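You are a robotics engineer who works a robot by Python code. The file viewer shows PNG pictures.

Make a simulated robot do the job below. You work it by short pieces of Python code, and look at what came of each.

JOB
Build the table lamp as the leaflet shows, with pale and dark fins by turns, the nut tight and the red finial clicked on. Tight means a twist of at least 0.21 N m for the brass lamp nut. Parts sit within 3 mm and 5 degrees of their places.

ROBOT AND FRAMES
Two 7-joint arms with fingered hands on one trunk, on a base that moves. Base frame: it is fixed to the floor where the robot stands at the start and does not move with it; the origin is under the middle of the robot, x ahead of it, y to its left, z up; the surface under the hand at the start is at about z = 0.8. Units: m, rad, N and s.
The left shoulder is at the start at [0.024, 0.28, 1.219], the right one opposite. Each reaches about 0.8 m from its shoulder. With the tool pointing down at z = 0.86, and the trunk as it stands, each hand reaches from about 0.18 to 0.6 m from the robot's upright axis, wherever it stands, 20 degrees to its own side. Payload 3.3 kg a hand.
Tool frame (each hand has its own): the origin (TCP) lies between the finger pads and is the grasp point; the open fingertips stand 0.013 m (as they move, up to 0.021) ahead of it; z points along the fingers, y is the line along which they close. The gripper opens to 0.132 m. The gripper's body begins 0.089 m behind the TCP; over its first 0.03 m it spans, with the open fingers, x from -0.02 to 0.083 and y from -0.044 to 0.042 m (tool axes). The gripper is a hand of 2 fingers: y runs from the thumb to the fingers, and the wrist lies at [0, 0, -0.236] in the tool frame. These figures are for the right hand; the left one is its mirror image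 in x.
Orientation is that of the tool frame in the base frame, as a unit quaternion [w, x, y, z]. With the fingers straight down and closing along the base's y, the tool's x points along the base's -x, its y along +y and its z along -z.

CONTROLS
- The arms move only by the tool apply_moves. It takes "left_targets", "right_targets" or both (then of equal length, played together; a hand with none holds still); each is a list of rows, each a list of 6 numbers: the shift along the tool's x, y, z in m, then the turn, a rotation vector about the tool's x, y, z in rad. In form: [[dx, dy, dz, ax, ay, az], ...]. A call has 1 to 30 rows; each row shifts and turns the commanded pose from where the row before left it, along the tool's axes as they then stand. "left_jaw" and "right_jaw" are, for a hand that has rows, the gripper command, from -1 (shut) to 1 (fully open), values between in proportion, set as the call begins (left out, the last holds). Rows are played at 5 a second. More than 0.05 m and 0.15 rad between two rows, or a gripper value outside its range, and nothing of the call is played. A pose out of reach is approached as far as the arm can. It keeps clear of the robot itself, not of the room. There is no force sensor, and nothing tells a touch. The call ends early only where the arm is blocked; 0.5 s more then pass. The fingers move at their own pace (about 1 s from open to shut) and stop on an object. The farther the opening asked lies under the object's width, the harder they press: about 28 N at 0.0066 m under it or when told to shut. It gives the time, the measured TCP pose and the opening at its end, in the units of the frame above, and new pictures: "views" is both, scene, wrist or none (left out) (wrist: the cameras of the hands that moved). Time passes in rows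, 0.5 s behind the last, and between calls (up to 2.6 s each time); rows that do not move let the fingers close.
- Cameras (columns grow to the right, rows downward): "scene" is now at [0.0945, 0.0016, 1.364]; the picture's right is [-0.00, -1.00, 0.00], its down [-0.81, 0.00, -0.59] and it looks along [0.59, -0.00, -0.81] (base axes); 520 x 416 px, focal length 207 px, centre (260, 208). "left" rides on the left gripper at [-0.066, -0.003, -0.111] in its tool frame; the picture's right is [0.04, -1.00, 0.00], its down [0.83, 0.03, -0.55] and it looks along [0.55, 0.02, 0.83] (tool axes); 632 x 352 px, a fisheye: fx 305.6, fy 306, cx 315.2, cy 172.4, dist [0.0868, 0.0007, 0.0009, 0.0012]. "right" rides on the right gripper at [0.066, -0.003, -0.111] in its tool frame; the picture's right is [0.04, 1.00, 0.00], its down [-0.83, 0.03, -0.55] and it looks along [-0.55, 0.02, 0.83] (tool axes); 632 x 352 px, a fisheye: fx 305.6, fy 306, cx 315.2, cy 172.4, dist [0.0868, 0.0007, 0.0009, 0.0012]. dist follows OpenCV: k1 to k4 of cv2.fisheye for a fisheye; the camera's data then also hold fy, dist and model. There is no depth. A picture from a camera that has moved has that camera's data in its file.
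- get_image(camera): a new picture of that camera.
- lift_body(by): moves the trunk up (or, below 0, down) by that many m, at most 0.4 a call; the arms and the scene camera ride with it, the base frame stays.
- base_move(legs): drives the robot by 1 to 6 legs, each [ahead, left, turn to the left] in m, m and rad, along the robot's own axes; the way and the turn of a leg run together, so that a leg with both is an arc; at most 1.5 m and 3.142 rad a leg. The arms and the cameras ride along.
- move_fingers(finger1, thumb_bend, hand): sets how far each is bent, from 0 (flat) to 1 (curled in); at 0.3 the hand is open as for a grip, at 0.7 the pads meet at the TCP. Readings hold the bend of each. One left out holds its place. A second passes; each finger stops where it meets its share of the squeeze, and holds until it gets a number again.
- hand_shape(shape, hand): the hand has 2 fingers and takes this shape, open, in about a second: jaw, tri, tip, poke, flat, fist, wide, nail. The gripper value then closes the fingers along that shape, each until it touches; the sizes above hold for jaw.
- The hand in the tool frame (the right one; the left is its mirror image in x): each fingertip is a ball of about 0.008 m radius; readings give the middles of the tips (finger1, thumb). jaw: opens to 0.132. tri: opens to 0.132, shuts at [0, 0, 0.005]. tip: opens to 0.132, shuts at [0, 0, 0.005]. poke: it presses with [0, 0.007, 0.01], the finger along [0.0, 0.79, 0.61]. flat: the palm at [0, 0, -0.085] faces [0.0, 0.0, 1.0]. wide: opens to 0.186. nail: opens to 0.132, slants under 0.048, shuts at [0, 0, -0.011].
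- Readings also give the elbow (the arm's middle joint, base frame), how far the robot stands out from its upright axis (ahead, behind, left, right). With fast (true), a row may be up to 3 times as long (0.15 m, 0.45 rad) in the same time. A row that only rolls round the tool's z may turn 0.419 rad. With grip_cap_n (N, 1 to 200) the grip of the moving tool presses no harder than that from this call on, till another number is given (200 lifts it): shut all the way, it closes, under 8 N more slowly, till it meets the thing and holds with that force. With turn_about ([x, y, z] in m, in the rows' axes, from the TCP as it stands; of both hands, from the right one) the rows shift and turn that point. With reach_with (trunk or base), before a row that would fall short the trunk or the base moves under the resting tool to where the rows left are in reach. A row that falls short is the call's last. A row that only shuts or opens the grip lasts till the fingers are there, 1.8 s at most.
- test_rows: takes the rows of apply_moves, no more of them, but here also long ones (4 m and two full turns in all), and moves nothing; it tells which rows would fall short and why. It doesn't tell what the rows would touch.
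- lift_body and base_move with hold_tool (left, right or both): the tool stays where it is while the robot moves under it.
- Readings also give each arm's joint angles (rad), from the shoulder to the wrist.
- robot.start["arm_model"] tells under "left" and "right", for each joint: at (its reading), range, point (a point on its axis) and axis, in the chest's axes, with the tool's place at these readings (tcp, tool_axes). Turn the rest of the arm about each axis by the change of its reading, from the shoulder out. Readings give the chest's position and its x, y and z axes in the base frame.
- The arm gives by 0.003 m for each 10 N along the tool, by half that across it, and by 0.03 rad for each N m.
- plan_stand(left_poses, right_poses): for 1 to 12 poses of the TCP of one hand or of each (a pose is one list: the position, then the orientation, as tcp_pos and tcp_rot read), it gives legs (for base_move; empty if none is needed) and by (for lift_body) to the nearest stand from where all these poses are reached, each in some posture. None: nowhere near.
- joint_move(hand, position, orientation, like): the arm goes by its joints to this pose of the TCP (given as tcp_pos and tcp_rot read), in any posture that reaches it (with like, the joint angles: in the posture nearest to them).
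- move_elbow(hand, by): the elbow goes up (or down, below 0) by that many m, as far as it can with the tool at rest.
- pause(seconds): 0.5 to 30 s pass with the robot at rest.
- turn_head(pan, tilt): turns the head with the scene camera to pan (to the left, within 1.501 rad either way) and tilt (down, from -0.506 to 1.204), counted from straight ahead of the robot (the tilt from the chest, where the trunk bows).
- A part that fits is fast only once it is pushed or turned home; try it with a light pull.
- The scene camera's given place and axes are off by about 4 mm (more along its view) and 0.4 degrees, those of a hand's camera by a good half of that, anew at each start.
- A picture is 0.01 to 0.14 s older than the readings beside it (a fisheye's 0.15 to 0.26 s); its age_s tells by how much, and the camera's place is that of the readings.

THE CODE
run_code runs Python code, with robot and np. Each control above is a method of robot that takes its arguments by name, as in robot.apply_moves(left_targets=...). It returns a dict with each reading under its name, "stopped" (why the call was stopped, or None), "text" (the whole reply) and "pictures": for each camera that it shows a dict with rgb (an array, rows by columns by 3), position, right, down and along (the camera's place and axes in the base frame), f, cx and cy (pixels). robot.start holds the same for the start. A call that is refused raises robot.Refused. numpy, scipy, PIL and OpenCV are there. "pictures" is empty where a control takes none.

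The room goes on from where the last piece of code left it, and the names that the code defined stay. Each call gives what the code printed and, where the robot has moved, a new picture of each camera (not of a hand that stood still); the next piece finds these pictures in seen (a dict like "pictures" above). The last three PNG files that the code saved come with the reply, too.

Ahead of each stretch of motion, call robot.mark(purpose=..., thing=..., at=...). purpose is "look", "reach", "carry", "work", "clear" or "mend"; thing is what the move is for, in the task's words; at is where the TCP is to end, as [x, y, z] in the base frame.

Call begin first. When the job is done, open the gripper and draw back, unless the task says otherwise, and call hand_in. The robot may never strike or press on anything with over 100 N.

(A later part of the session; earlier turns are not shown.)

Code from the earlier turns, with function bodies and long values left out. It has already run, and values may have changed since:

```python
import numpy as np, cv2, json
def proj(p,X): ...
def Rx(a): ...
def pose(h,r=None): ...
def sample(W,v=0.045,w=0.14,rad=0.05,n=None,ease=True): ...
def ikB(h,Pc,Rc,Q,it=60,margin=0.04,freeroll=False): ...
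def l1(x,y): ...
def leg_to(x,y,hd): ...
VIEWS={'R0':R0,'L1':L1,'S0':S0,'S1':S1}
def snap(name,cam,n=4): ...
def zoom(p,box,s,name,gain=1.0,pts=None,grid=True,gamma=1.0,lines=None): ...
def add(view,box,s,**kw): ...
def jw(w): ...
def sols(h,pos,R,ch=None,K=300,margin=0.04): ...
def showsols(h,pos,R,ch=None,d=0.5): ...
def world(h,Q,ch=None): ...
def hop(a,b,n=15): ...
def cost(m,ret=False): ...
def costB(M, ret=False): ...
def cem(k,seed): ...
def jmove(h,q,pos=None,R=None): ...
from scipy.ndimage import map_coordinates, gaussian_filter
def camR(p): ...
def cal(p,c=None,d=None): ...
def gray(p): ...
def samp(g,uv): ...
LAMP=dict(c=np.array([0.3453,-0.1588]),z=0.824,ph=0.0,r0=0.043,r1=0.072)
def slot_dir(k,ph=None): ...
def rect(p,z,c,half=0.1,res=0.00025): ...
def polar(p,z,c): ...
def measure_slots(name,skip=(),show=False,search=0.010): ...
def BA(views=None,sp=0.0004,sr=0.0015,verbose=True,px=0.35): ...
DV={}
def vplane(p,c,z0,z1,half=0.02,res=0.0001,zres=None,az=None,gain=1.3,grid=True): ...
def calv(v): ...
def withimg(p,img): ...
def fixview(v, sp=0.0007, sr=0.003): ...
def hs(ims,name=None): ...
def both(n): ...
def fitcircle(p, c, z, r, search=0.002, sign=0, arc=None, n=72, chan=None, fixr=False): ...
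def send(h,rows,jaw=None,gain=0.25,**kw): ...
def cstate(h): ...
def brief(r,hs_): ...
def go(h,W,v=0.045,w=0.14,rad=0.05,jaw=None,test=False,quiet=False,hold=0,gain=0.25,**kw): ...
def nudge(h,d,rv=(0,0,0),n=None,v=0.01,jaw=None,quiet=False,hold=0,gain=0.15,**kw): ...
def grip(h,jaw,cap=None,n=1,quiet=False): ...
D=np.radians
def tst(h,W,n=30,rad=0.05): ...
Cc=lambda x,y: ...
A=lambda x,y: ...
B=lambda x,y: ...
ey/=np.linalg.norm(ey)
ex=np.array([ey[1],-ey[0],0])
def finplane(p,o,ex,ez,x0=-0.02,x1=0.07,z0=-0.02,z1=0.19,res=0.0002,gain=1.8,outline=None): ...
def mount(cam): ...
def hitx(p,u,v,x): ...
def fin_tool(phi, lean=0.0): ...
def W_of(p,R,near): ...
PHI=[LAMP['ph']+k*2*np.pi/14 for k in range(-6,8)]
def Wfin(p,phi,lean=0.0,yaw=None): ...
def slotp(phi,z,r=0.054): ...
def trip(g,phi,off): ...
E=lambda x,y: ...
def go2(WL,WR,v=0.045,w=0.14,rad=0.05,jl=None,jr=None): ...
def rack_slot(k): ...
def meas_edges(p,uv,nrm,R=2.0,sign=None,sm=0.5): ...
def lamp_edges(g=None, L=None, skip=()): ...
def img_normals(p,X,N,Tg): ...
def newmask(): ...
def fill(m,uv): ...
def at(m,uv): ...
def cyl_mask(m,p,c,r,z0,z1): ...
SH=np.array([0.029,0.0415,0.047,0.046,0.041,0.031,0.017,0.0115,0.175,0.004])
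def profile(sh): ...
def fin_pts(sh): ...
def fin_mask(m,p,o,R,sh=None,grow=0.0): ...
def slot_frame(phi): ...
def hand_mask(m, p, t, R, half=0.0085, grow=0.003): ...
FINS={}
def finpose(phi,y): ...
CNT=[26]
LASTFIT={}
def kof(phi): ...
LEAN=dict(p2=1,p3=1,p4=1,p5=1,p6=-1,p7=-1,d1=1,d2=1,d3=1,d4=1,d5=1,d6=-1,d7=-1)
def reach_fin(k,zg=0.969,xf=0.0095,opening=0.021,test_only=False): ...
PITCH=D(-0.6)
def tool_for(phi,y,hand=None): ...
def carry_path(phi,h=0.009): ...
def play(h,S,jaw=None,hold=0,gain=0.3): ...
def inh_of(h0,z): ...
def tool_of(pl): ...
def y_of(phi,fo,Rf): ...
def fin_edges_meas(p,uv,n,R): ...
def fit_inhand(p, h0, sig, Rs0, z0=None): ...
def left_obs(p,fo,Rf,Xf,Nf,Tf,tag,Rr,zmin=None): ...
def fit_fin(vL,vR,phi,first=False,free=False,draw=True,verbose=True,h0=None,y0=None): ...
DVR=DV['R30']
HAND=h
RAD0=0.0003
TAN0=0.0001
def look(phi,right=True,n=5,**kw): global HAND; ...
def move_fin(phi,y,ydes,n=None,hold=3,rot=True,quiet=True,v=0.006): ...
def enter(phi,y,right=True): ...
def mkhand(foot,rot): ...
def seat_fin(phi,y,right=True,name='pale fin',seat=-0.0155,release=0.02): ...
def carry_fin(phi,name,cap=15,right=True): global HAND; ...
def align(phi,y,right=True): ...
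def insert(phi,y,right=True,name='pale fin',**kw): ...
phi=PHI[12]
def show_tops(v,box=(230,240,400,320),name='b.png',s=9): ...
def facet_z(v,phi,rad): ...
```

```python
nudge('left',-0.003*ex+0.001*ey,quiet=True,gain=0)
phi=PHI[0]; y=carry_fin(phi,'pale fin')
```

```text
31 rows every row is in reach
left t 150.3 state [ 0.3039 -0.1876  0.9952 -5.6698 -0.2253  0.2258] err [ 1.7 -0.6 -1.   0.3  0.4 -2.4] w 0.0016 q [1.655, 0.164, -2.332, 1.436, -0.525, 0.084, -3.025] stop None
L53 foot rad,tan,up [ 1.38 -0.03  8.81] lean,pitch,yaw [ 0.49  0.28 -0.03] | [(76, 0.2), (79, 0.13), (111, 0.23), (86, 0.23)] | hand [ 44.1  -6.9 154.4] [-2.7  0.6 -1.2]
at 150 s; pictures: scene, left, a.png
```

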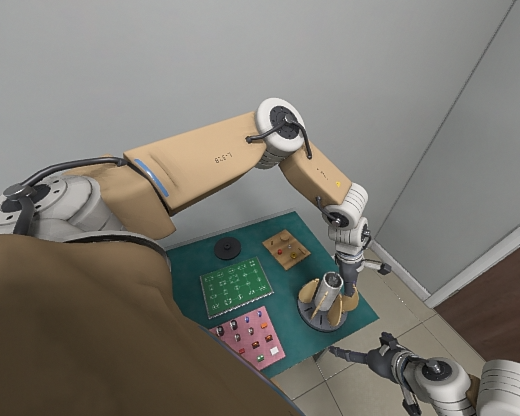

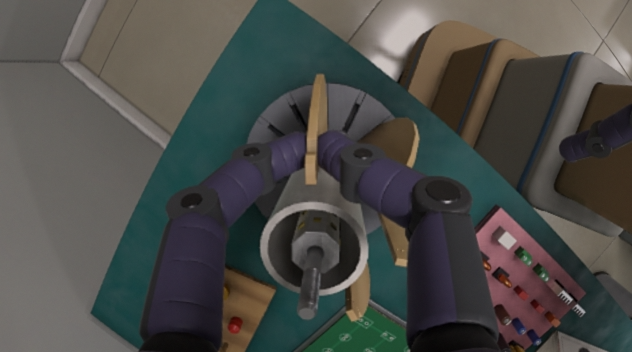

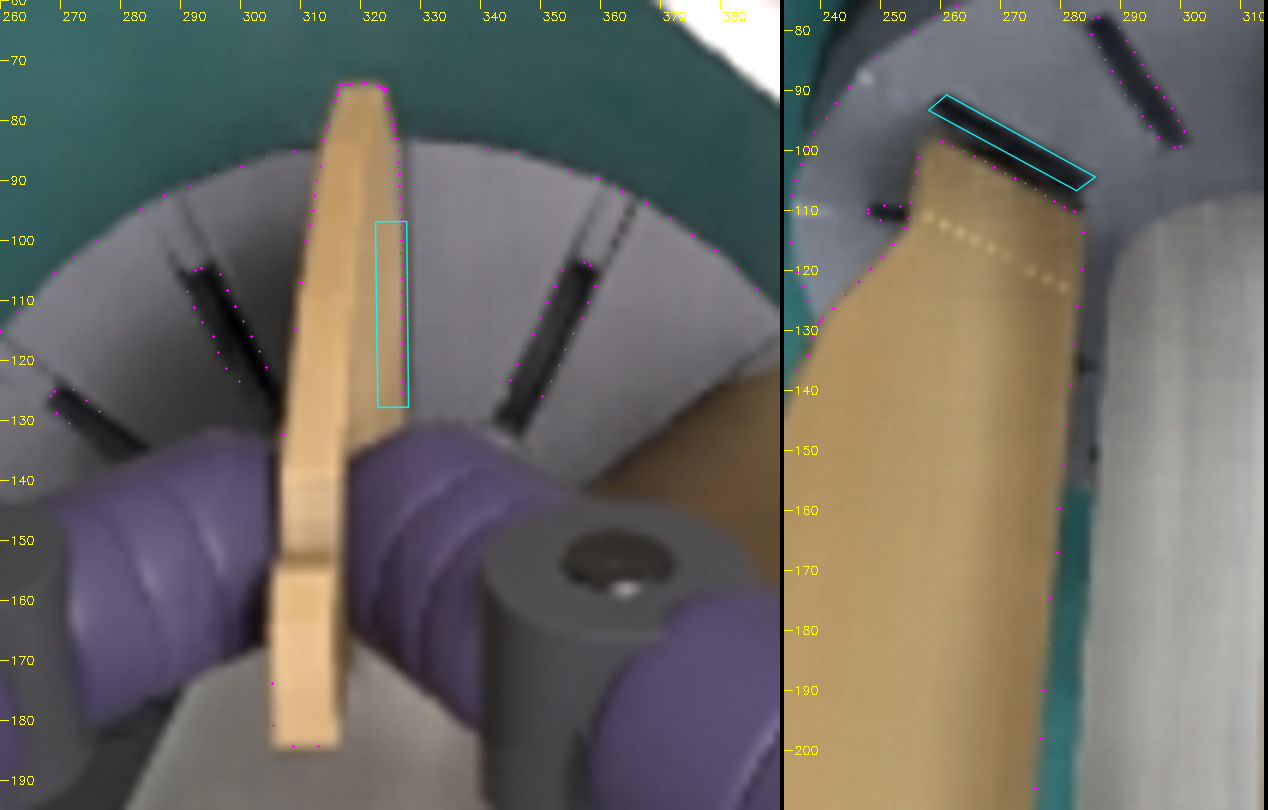

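```python
def align(phi,y,right=True):
    big=abs(y[3])>D(0.7) or abs(y[5])>D(0.7) or abs(y[4]-PITCH)>D(1.2)
    move_fin(phi,y,[RAD0,TAN0,0.0038,0,PITCH,0],rot=big,v=0.004); y=look(phi,right)
    for i in range(3):
        if abs(y[1]-TAN0)<0.00055 and abs(y[0]-RAD0)<0.0009: return y,True
        move_fin(phi,y,[RAD0,TAN0,0.0032,0,PITCH,0],rot=False); y=look(phi,right)
    return y,(abs(y[1]-TAN0)<0.0007 and abs(y[0]-RAD0)<0.0011)
y,ok=insert(phi,y); print(ok)
```

```text
L54 foot rad,tan,up [-0.44  0.66  4.23] lean,pitch,yaw [ 0.77  0.54 -0.09] | [(81, 0.2), (79, 0.1), (111, 0.25), (89, 0.25)] | hand [ 44.2  -6.8 154.2] [-2.6  0.7 -1.1]
L55 foot rad,tan,up [ 0.74 -0.08  3.26] lean,pitch,yaw [0.52 0.25 0.01] | [(77, 0.2), (76, 0.11), (109, 0.22), (86, 0.22)] | hand [ 44.1  -6.8 154.5] [-2.6  0.6 -1.2]
L56 foot rad,tan,up [ 0.46 -0.41 -2.99] lean,pitch,yaw [0.4  0.2  0.37] | [(77, 0.21), (61, 0.18), (105, 0.23), (74, 0.3)] | hand [ 44.2  -7.  154.4] [-2.7  0.6 -0.7]
left t 154.5 state [ 0.3024 -0.1857  0.9719 -5.6698 -0.2272  0.2252] err [-0.6  0.7  0.3 -1.7 -0.4 -0.9] w 0.0019 q [1.609, 0.134, -2.388, 1.381, -0.463, 0.084, -3.025] stop None
L57 foot rad,tan,up [  0.59  -0.22 -14.47] lean,pitch,yaw [0.24 0.08 0.53] | [(71, 0.17), (61, 0.17), (103, 0.23), (70, 0.21)] | hand [ 44.   -7.3 154.4] [-2.8  0.5 -0.6]
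L58 foot rad,tan,up [  0.32  -0.29 -14.73] lean,pitch,yaw [-0.56 -0.21  0.4 ] | [(71, 0.19), (63, 0.11), (103, 0.25), (68, 0.23)] | hand [ 43.5  -7.2 153.4] [-3.6  0.1 -0.6]
True
at 156 s; pictures: scene, left, a.png
```

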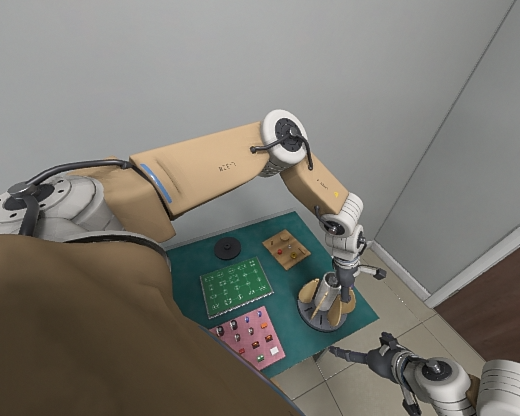

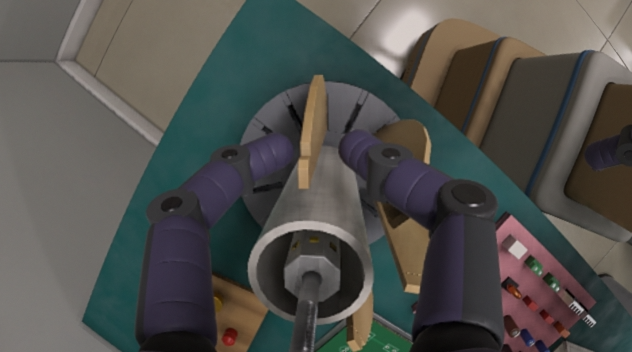

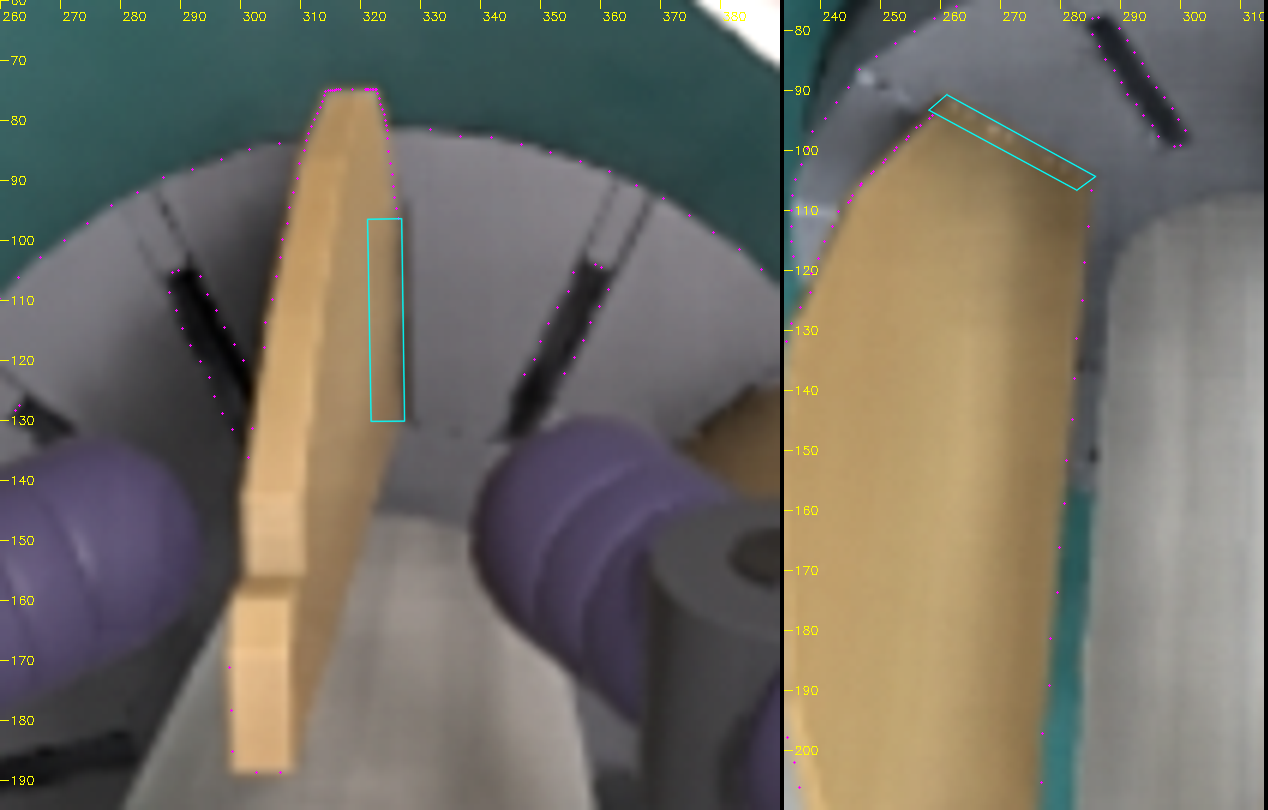

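```python
HANDN=mkhand([44.8,-7.8,154.8],[-3.0,0.3,-1.1])
def pregrasp():
    p=VIEWS['L%d'%CNT[0]]; sig=np.array([0.003,0.004,0.002,0.05,0.012,0.02])
    z,sc=max((fit_inhand(p,HANDN,sig,(4,2.5,1.5,1.2),[r,a,0,b,-0.01,0]) for a in (-0.003,0,0.003,0.006) for b in (0.0,0.03,0.07) for r in (-0.002,0.001)),key=lambda r:r[1])
    print('fin in hand: radial, lateral, up (mm)',np.round(z[:3]*1e3,1),'rot',np.round(np.degrees(z[3:]),1),'score',round(sc,1)); return z
reach_fin('p5',xf=0.008); z=pregrasp()
```

```text
28 rows every row is in reach
left t 163.2 state [ 0.7096  0.5158  0.9673 -3.1982 -0.0164 -0.2966] err [-0.6  0.1 -1.7  0.5  2.9  1.4] w 0.0194 q [1.347, 2.395, -2.468, 1.646, -0.25, -0.04, -2.662] stop None
fin in hand: radial, lateral, up (mm) [-0.8  3.4  1.5] rot [ 0.1 -0.8  0.6] score 55.2
at 163 s; pictures: scene, left, b.png
```

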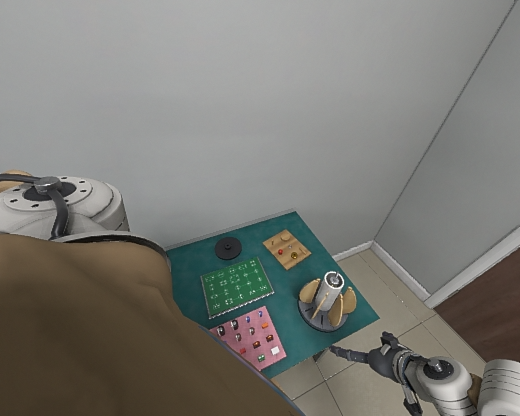

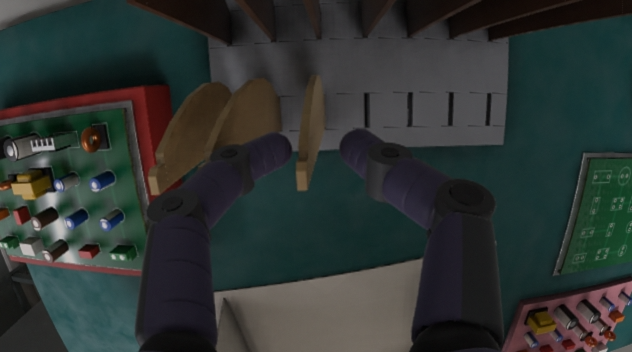

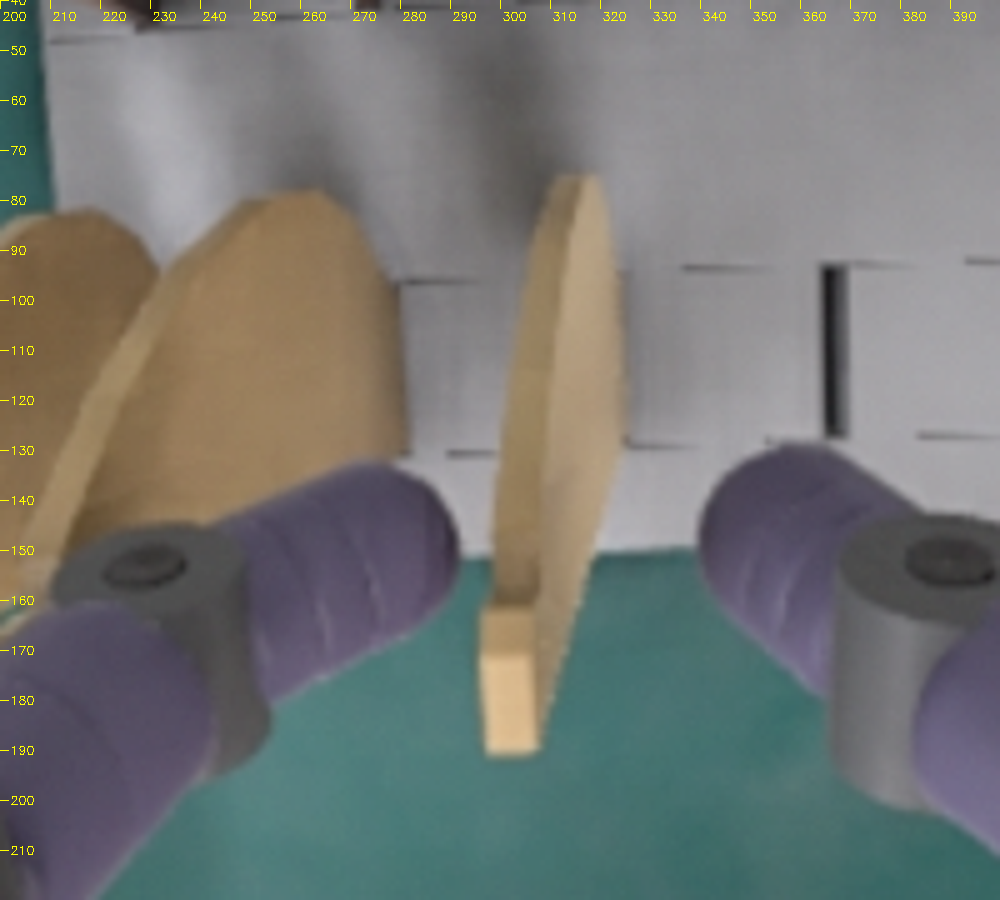

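```python
LEAN['p6']=1
phi=PHI[2]; y=carry_fin(phi,'pale fin')
```

```text
29 rows every row is in reach
left t 172.6 state [ 0.3399 -0.2087  0.9956 -4.7683 -0.3235 -0.035 ] err [-1.   0.3  0.1 -5.1  0.2  1.2] w 0.0014 q [1.602, 0.124, -2.183, 1.389, -0.838, -0.164, -2.173] stop None
L60 foot rad,tan,up [0.42 0.35 9.15] lean,pitch,yaw [ 0.7  -0.84  0.43] | [(77, 0.22), (71, 0.09), (103, 0.25), (30, 0.13)] | hand [ 45.3  -5.4 153.9] [-2.3  0.1 -0.8]
at 173 s; pictures: scene, left, a.png
```

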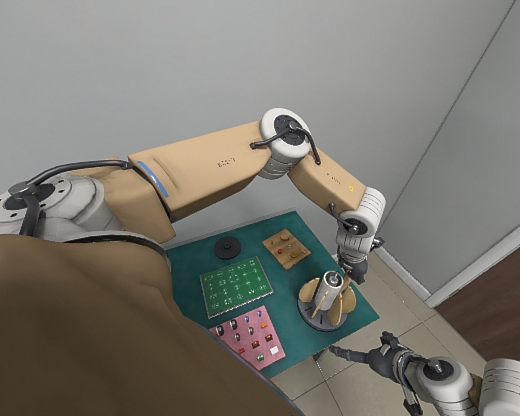

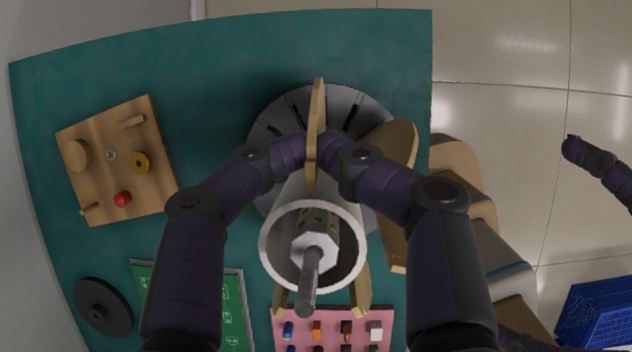

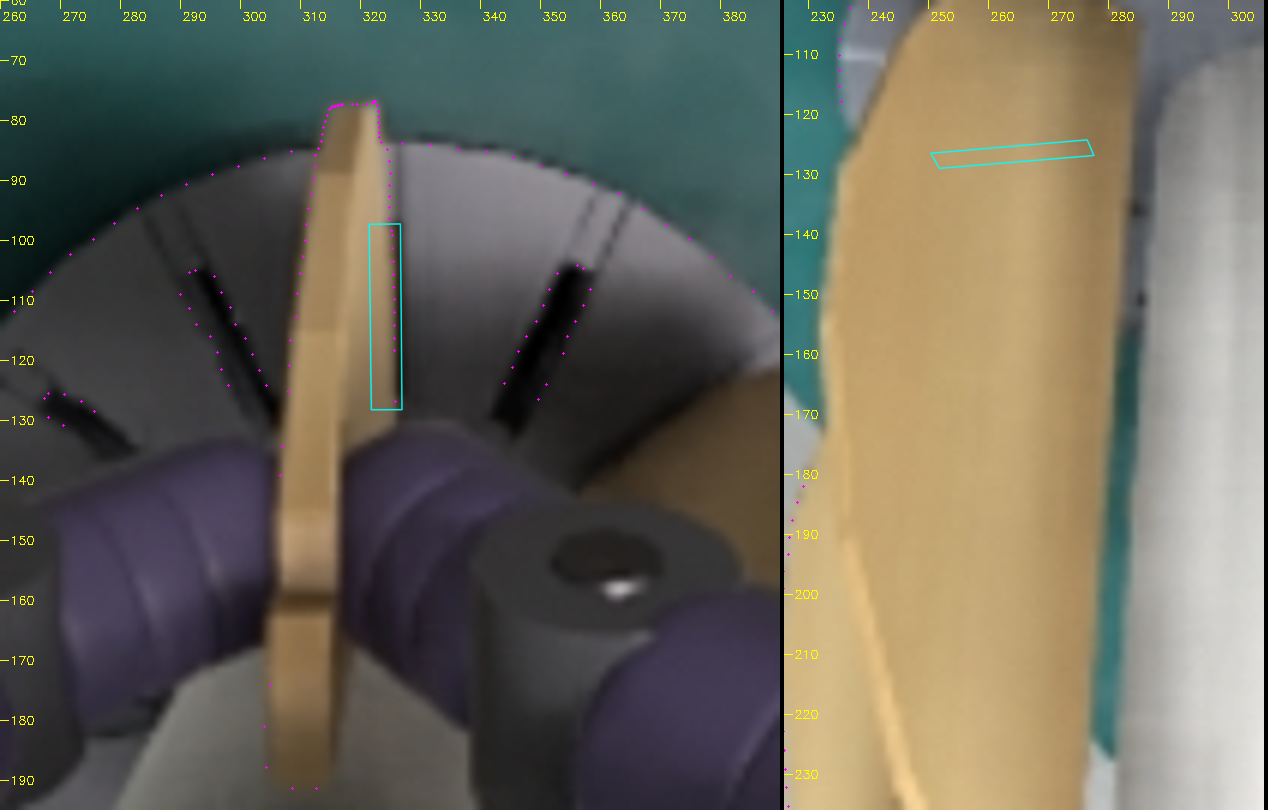

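```python
y,ok=insert(phi,y); print(ok)
if ok: reach_fin('p6',xf=0.0075); z=pregrasp()
```

```text
L61 foot rad,tan,up [-1.59  1.27  4.24] lean,pitch,yaw [ 0.26 -0.54 -0.15] | [(76, 0.19), (64, 0.08), (103, 0.23), (26, 0.11)] | hand [ 45.4  -5.3 153.7] [-2.2  0.2 -0.8]
L62 foot rad,tan,up [ 0.07 -0.05  3.25] lean,pitch,yaw [ 0.49 -0.72 -0.2 ] | [(75, 0.19), (79, 0.1), (103, 0.23), (28, 0.15)] | hand [ 45.3  -4.8 153.6] [-2.   0.2 -0.9]
L63 foot rad,tan,up [ 0.87  0.02 -3.23] lean,pitch,yaw [ 0.59 -0.51 -0.22] | [(71, 0.24), (67, 0.07), (103, 0.22), (28, 0.12)] | hand [ 45.4  -4.4 153.5] [-1.9  0.2 -1. ]
left t 176.8 state [ 0.3398 -0.2115  0.9725 -4.7769 -0.3165 -0.0268] err [-1.1 -0.   1.3 -0.9 -5.2 -0. ] w 0.0019 q [1.541, 0.105, -2.208, 1.306, -0.785, -0.155, -2.224] stop None
L64 foot rad,tan,up [  1.09   0.27 -14.02] lean,pitch,yaw [ 0.47 -0.49  0.01] | [(68, 0.19), (64, 0.07), (103, 0.19), (25, 0.11)] | hand [ 45.5  -4.6 153.2] [-1.9  0.3 -0.9]
L65 foot rad,tan,up [  1.01  -1.22 -13.96] lean,pitch,yaw [ 1.53 -0.58  1.21] | [(77, 0.21), (85, 0.13), (103, 0.22), (25, 0.17)] | hand [ 45.1  -6.1 151.6] [-0.9  0.2  0.5]
True
25 rows every row is in reach
left t 184.9 state [ 0.7124  0.5562  0.9709 -3.2063 -0.0157 -0.2989] err [ 0.4  0.3  1.9  3.6  0.5 -6.3] w 0.0227 q [1.306, 2.375, -2.562, 1.524, -0.122, 0.098, -2.663] stop None
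fin in hand: radial, lateral, up (mm) [-0.7  2.5 -0.4] rot [-0.1 -0.5  1.1] score 52.7
at 185 s; pictures: scene, left, a.png, b.png
```

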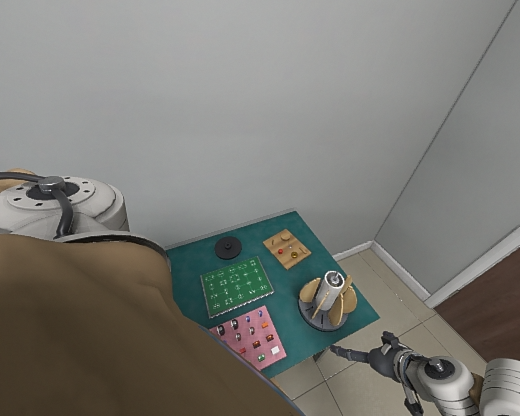

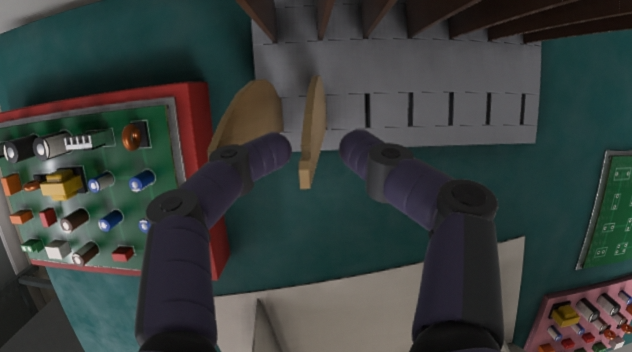

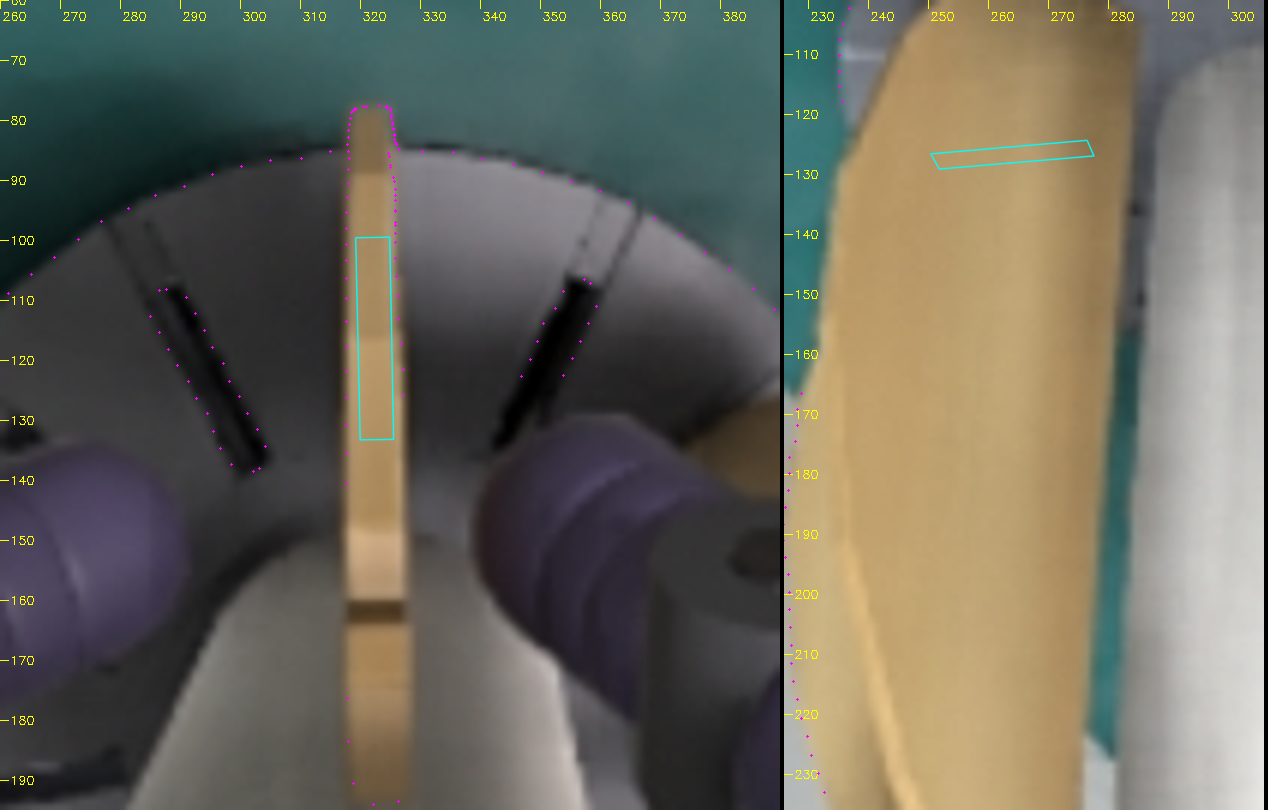

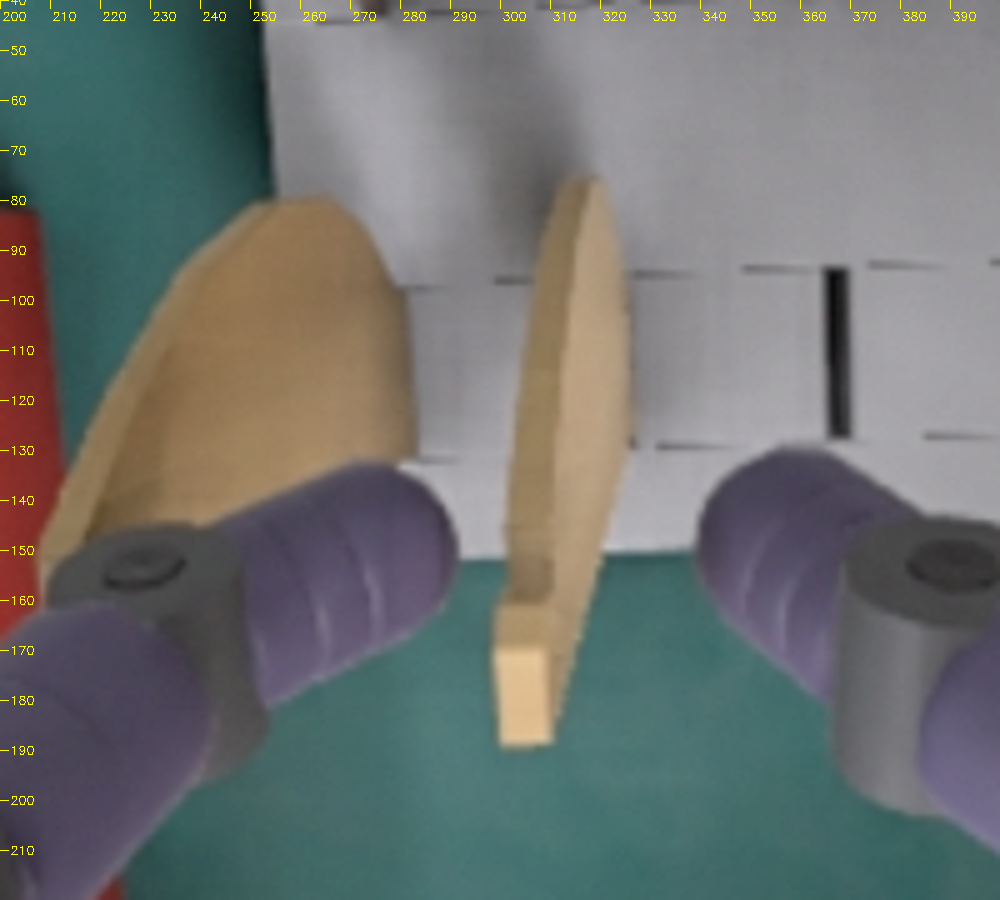

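```python
LEAN['p7']=1
phi=PHI[4]; y=carry_fin(phi,'pale fin')
```

```text
25 rows every row is in reach
left t 192.8 state [ 0.3823 -0.1946  0.9955 -3.8703 -0.1728 -0.2671] err [-0.3 -1.6 -0.  -1.9  3.8  1.2] w 0.0 q [1.477, 0.023, -1.988, 1.096, -1.237, -0.209, -1.449] stop None
L67 foot rad,tan,up [-2.99 -0.02  4.86] lean,pitch,yaw [ 0.55 -0.62  0.47] | [(79, 0.18), (78, 0.12), (103, 0.23), (0, 0)] | hand [ 46.3  -5.3 156.9] [-2.1  0.1 -0.7]
at 193 s; pictures: scene, left, a.png
```

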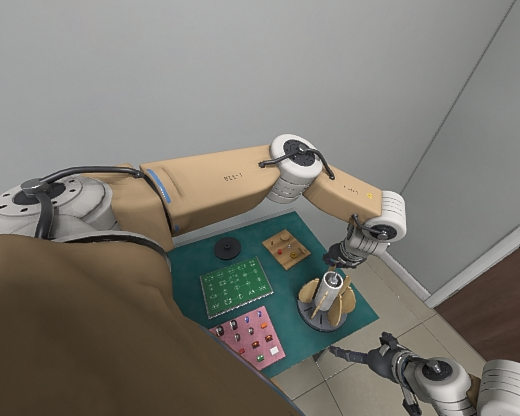

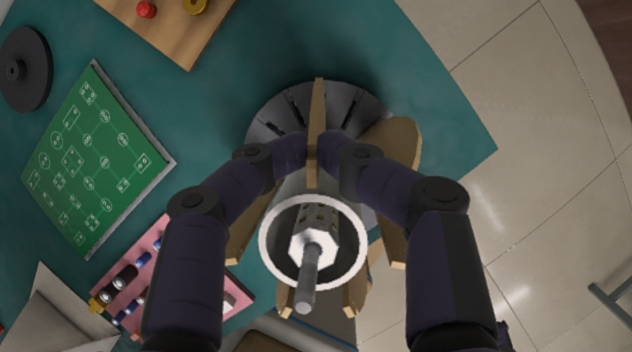

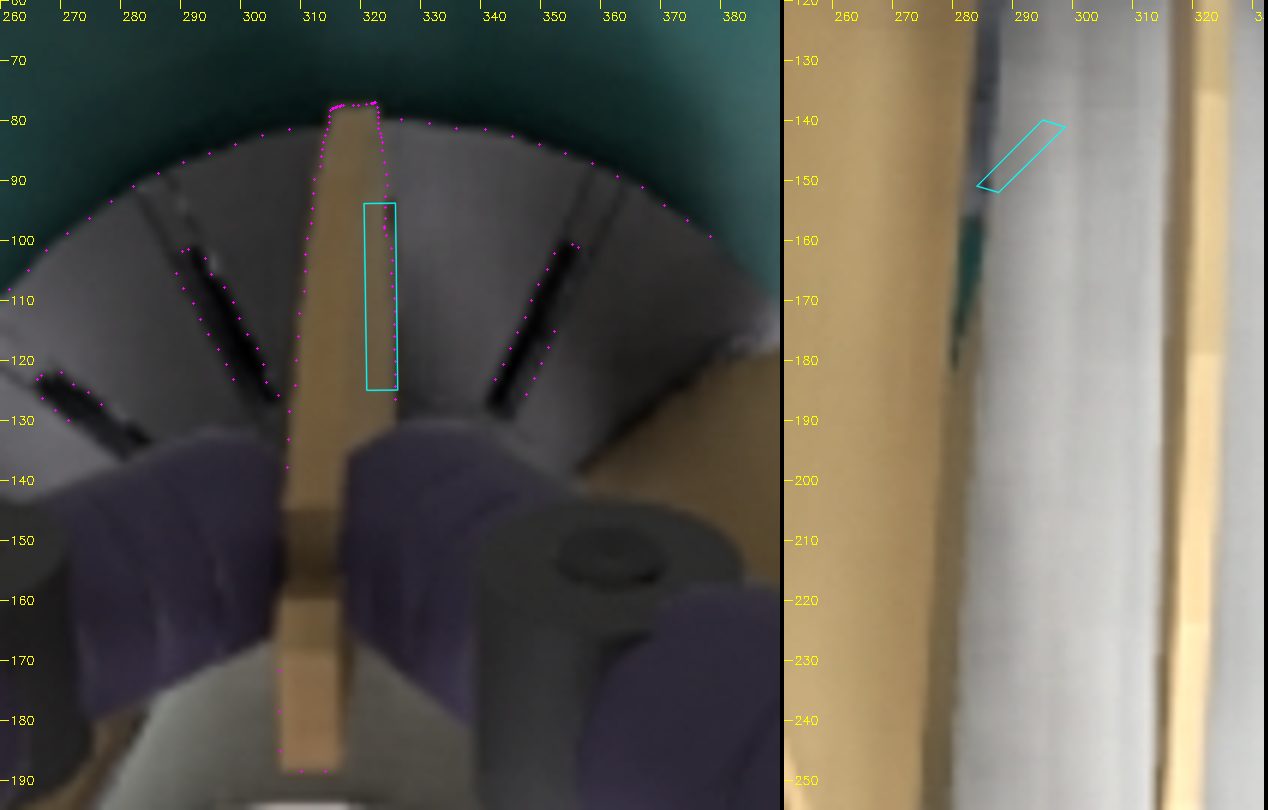

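```python
def enter(phi,y,right=True):
    z0=pose('left')[0][2]; u0=y[2]
    move_fin(phi,y,[RAD0,TAN0,-0.003,0,0,0],rot=False,v=0.003); y=look(phi,right)
    print('   sank by reading',round((z0-pose('left')[0][2])*1e3,1),'by picture',round((u0-y[2])*1e3,1))
    return y,(y[2]<-0.0012 and abs(y[1])<0.0012)
y,ok=insert(phi,y,right=False); print(ok)
```

```text
L68 foot rad,tan,up [1.76 1.4  5.64] lean,pitch,yaw [ 0.58 -0.35  0.49] | [(63, 0.15), (66, 0.09)] | hand [ 46.5  -5.5 156.7] [-2.2  0.2 -0.6]
L69 foot rad,tan,up [-0.01  0.82  2.22] lean,pitch,yaw [ 0.77 -0.52  0.7 ] | [(71, 0.17), (77, 0.07)] | hand [ 46.4  -5.4 156.7] [-2.1  0.2 -0.7]
L70 foot rad,tan,up [0.33 0.21 3.53] lean,pitch,yaw [ 0.68 -0.56  0.43] | [(72, 0.19), (79, 0.09)] | hand [ 46.3  -5.3 156.8] [-2.1  0.2 -0.8]
L71 foot rad,tan,up [ 0.83  0.24 -3.14] lean,pitch,yaw [ 0.6  -0.78  0.34] | [(65, 0.2), (65, 0.12)] | hand [ 45.9  -5.5 157. ] [-2.2 -0.  -0.7]
   sank by reading 6.1 by picture 6.7
left t 197.9 state [ 0.3838 -0.1961  0.9758 -3.8729 -0.1732 -0.2671] err [ 0.9  0.2  1.6 -0.6  1.4 -2. ] w 0.0 q [1.431, 0.0, -2.018, 1.021, -1.189, -0.209, -1.487] stop None
L72 foot rad,tan,up [  0.86   0.32 -14.83] lean,pitch,yaw [ 0.67 -0.81  0.35] | [(66, 0.23), (58, 0.12)] | hand [ 45.4  -5.4 157.1] [-2.2 -0.2 -0.8]
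L73 foot rad,tan,up [  0.81   0.05 -15.68] lean,pitch,yaw [ 0.24 -0.76  0.53] | [(67, 0.27), (58, 0.15)] | hand [ 45.6  -5.4 157.1] [-2.5 -0.2 -0.6]
True
at 199 s; pictures: scene, left, a.png
```

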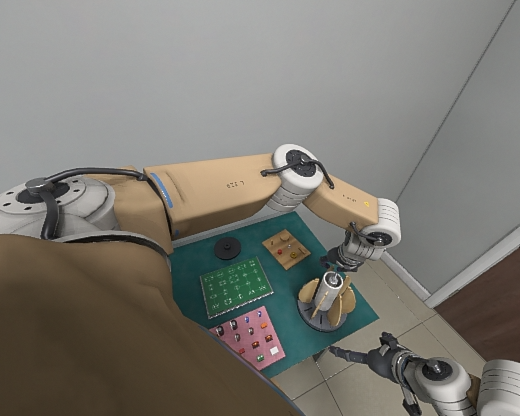

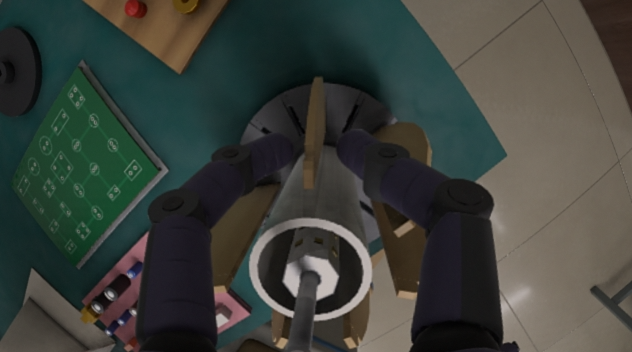

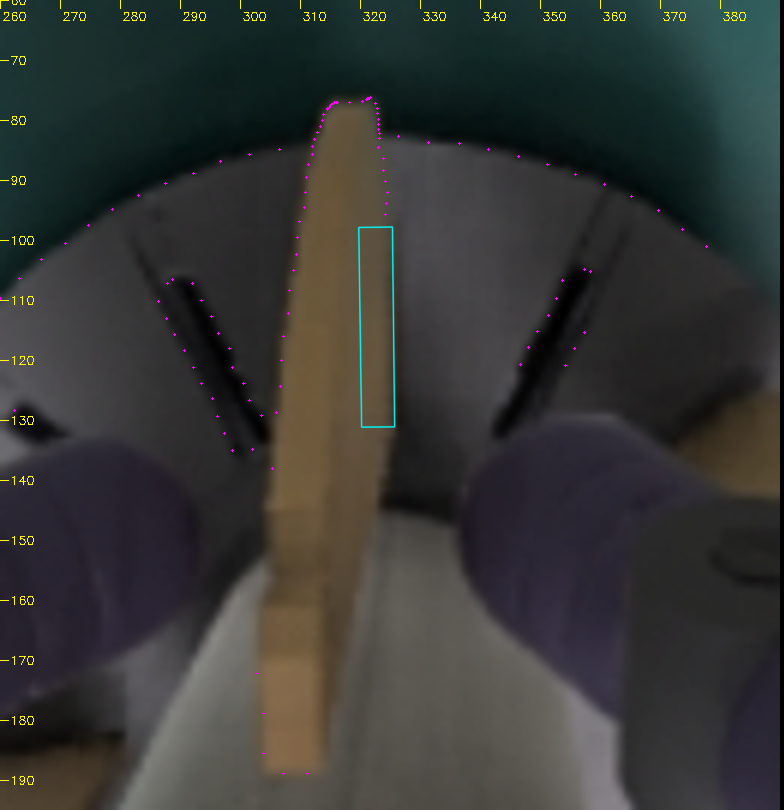

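```python
HANDN=mkhand([45.2,-6.3,155.3],[-2.5,0.2,-0.9])
reach_fin('p7',xf=0.0075); z=pregrasp()
```

```text
25 rows every row is in reach
left t 205.6 state [ 0.7137  0.5984  0.971  -3.2003 -0.0169 -0.3028] err [-0.6  2.4  2.   0.7 -3.3 -0.6] w 0.0205 q [1.407, 2.431, -2.578, 1.349, -0.18, 0.223, -2.773] stop None
fin in hand: radial, lateral, up (mm) [ 0.6  1.2 -0.7] rot [-0.5 -0.   0.3] score 53.0
at 206 s; pictures: scene, left, b.png
```

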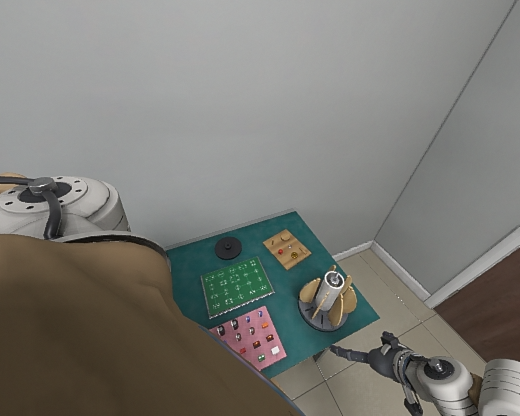

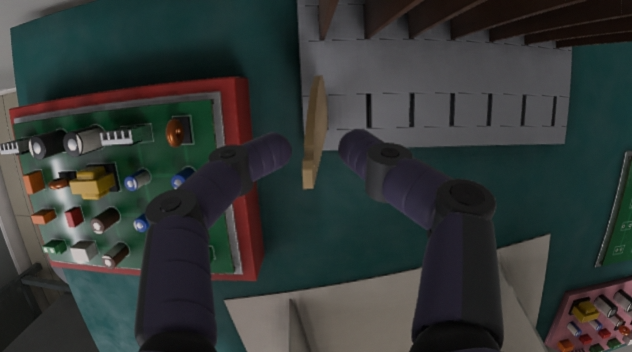

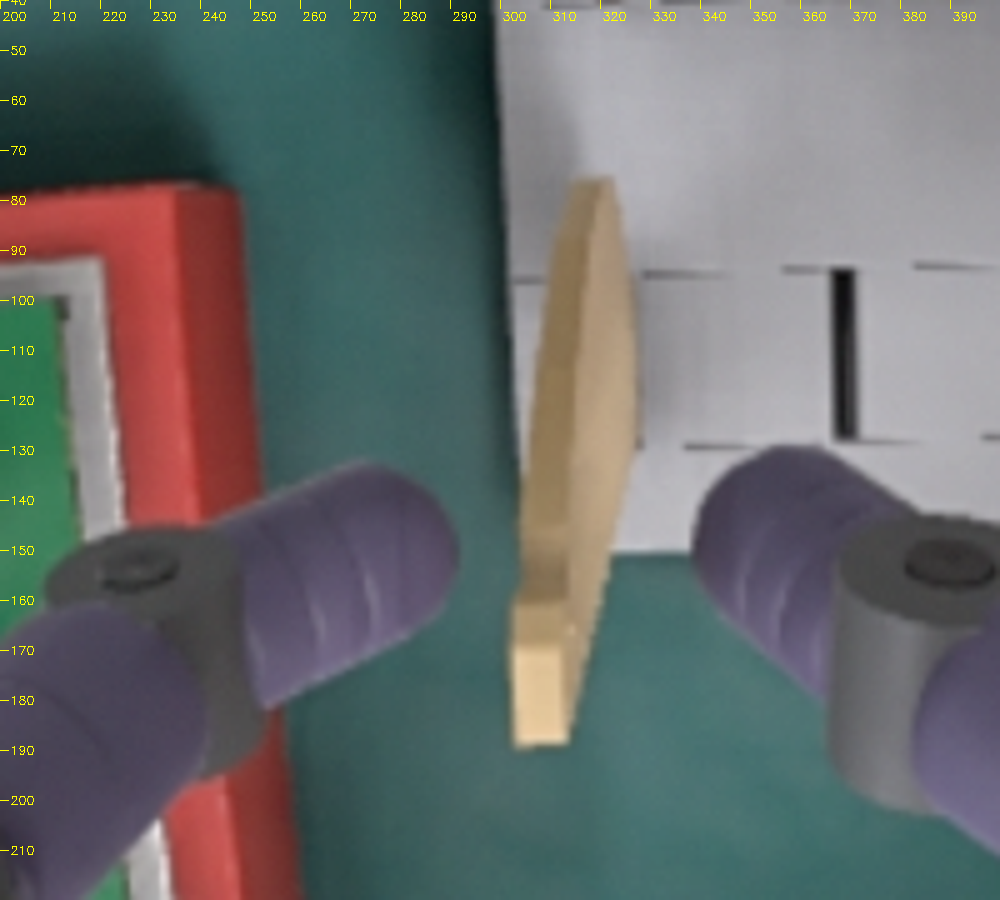

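```python
def carry_fin(phi,name,cap=15,right=True,hold=6):
    global HAND
    HAND=HANDN; W,rad,e=carry_path(phi,0.010)
    if not go('left',W+[e,e-[0,0,0.024,0,0,0]],rad=rad+[0.001],test=True): return None
    grip('left',-1,cap,quiet=True)
    robot.mark(purpose="carry", thing=name, at=[float(x) for x in e[:3]-[0,0,0.024]])
    dz=np.array([0,0,1.0,0,0,0])
    S=sample([cstate('left')]+W+[e+dz*0.02],rad=rad); S=np.vstack([S,e+dz*0.008,e])
    if not play('left',S,hold=hold): return None
    return look(phi,right,first=True)
phi=PHI[6]; y=carry_fin(phi,'pale fin',right=False)
```

```text
24 rows every row is in reach
left t 215.0 state [ 0.3967 -0.1527  0.9964 -2.9753  0.0937 -0.3026] err [ 0.1 -2.2 -0.7 -1.8 -0.1  1.1] w 0.0008 q [1.522, -0.127, -2.229, 0.88, -1.306, 0.213, -0.628] stop None
L75 foot rad,tan,up [-1.83 -2.45  9.28] lean,pitch,yaw [-0.14  0.13 -0.41] | [(57, 0.23), (83, 0.08)] | hand [ 46.1  -6.9 154.7] [-2.5  0.7 -1.3]
at 215 s; pictures: scene, left, a.png
```

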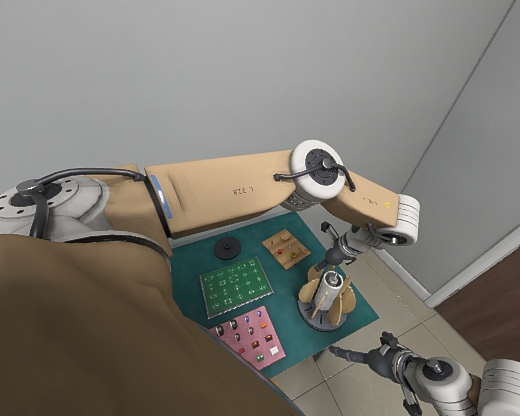

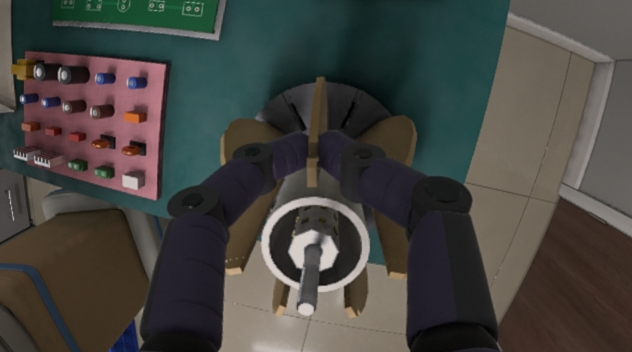

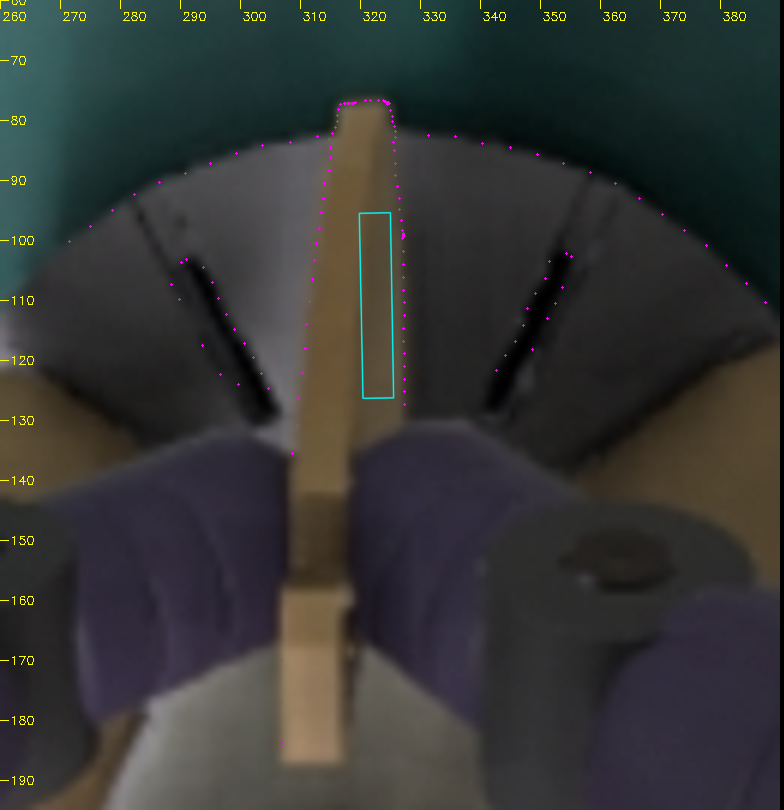

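```python
y,ok=insert(phi,y,right=False); print(ok)
```

```text
L76 foot rad,tan,up [0.77 2.33 4.03] lean,pitch,yaw [-0.01  0.07 -0.04] | [(46, 0.14), (64, 0.08)] | hand [ 46.4  -7.  154.7] [-2.6  0.8 -1.1]
L77 foot rad,tan,up [-0.34  0.44  1.55] lean,pitch,yaw [-0.1   0.07 -0.57] | [(53, 0.13), (79, 0.09)] | hand [ 46.3  -6.9 154.7] [-2.5  0.8 -1.3]
L78 foot rad,tan,up [ 0.59 -0.21 -1.34] lean,pitch,yaw [ 0.07  0.17 -0.46] | [(51, 0.21), (70, 0.12)] | hand [ 46.5  -6.7 154.5] [-2.4  0.9 -1.2]
   sank by reading 3.8 by picture 2.9
left t 219.3 state [ 0.4002 -0.151   0.974  -2.9713  0.0945 -0.3043] err [ 1.3 -0.5  2.4 -1.4 -2.2  4.4] w 0.0014 q [1.459, -0.154, -2.272, 0.791, -1.265, 0.22, -0.656] stop None
L79 foot rad,tan,up [  0.79  -0.14 -13.97] lean,pitch,yaw [ 0.21 -0.01 -0.31] | [(52, 0.21), (65, 0.07)] | hand [ 46.4  -5.8 154.6] [-2.1  0.8 -1.2]
L80 foot rad,tan,up [  1.94  -0.28 -16.12] lean,pitch,yaw [ 0.07 -1.67 -0.49] | [(60, 0.19), (54, 0.12)] | hand [ 44.7  -6.5 154.6] [-2.4 -0.8 -1.2]
True
at 221 s; pictures: scene, left, a.png
```

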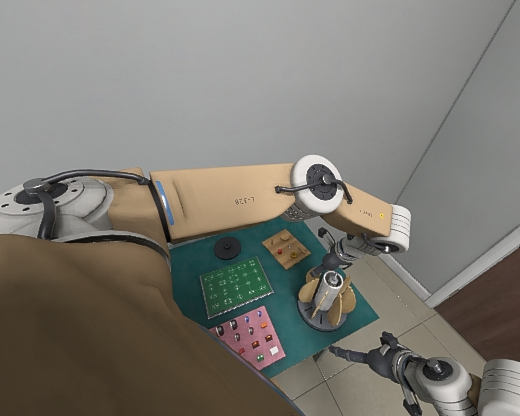

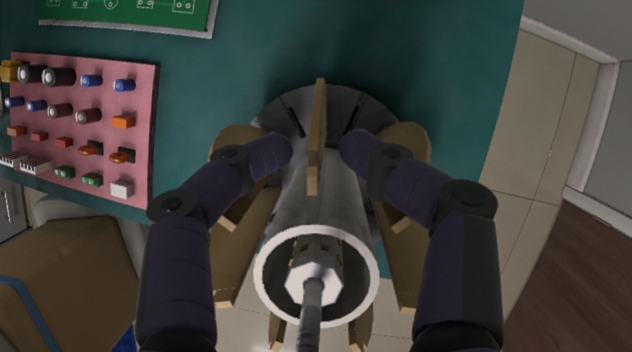

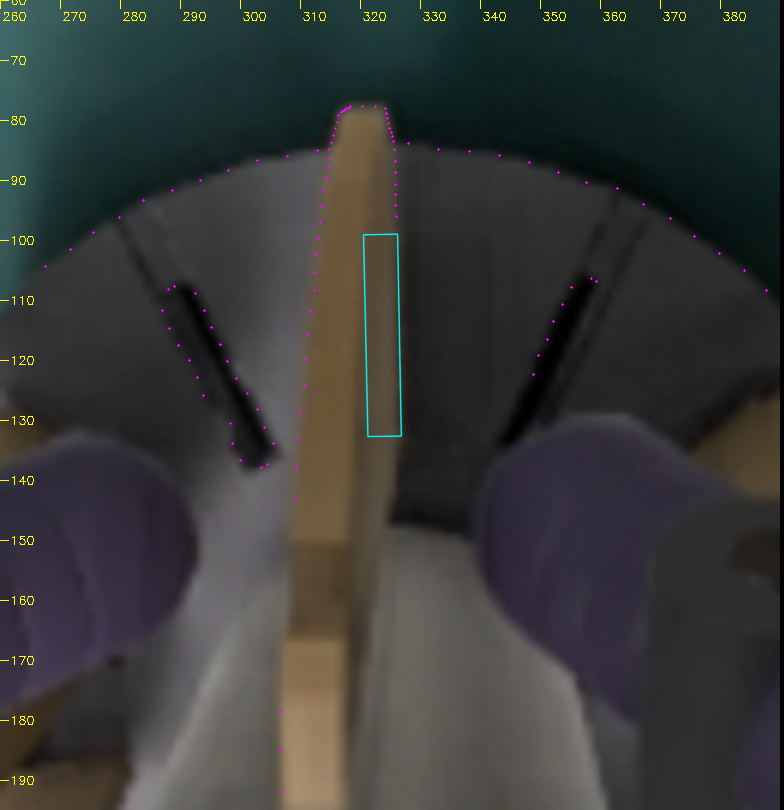

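```python
p=calv('R50'); o,Rs=slot_frame(PHI[12]); ims=[]
for xr in (0.012,):
    ims.append(finplane(p,o+Rs@[xr,0,0.1605],Rs[:,1],np.array([0,0,1.0]),x0=-0.06,x1=0.06,z0=-0.04,z1=0.05,res=0.0001,gain=1.2))
hs(ims,'a.png'); print(VIEWS['L50']['tcp'][0]); 
for k,v in sorted(FINS.items()): print(k,np.round(v[:3]*1e3,1),np.round(np.degrees(v[3:]),1))
```

```text
[ 0.2947 -0.141   0.9721]
0 [  1.9  -0.3 -16.1] [ 0.1 -1.7 -0.5]
2 [  0.9   0.2 -14.4] [-0.1 -0.9 -0.3]
4 [  0.5   0.8 -14.6] [-0.2 -0.7 -0.9]
6 [  0.9  -0.2 -12.9] [ 0.2 -1.3  0.1]
8 [  0.3  -0.3 -14.7] [-0.6 -0.2  0.4]
10 [  1.   -1.2 -14. ] [ 1.5 -0.6  1.2]
12 [  0.8   0.1 -15.7] [ 0.2 -0.8  0.5]
at 221 s; pictures: a.png
```

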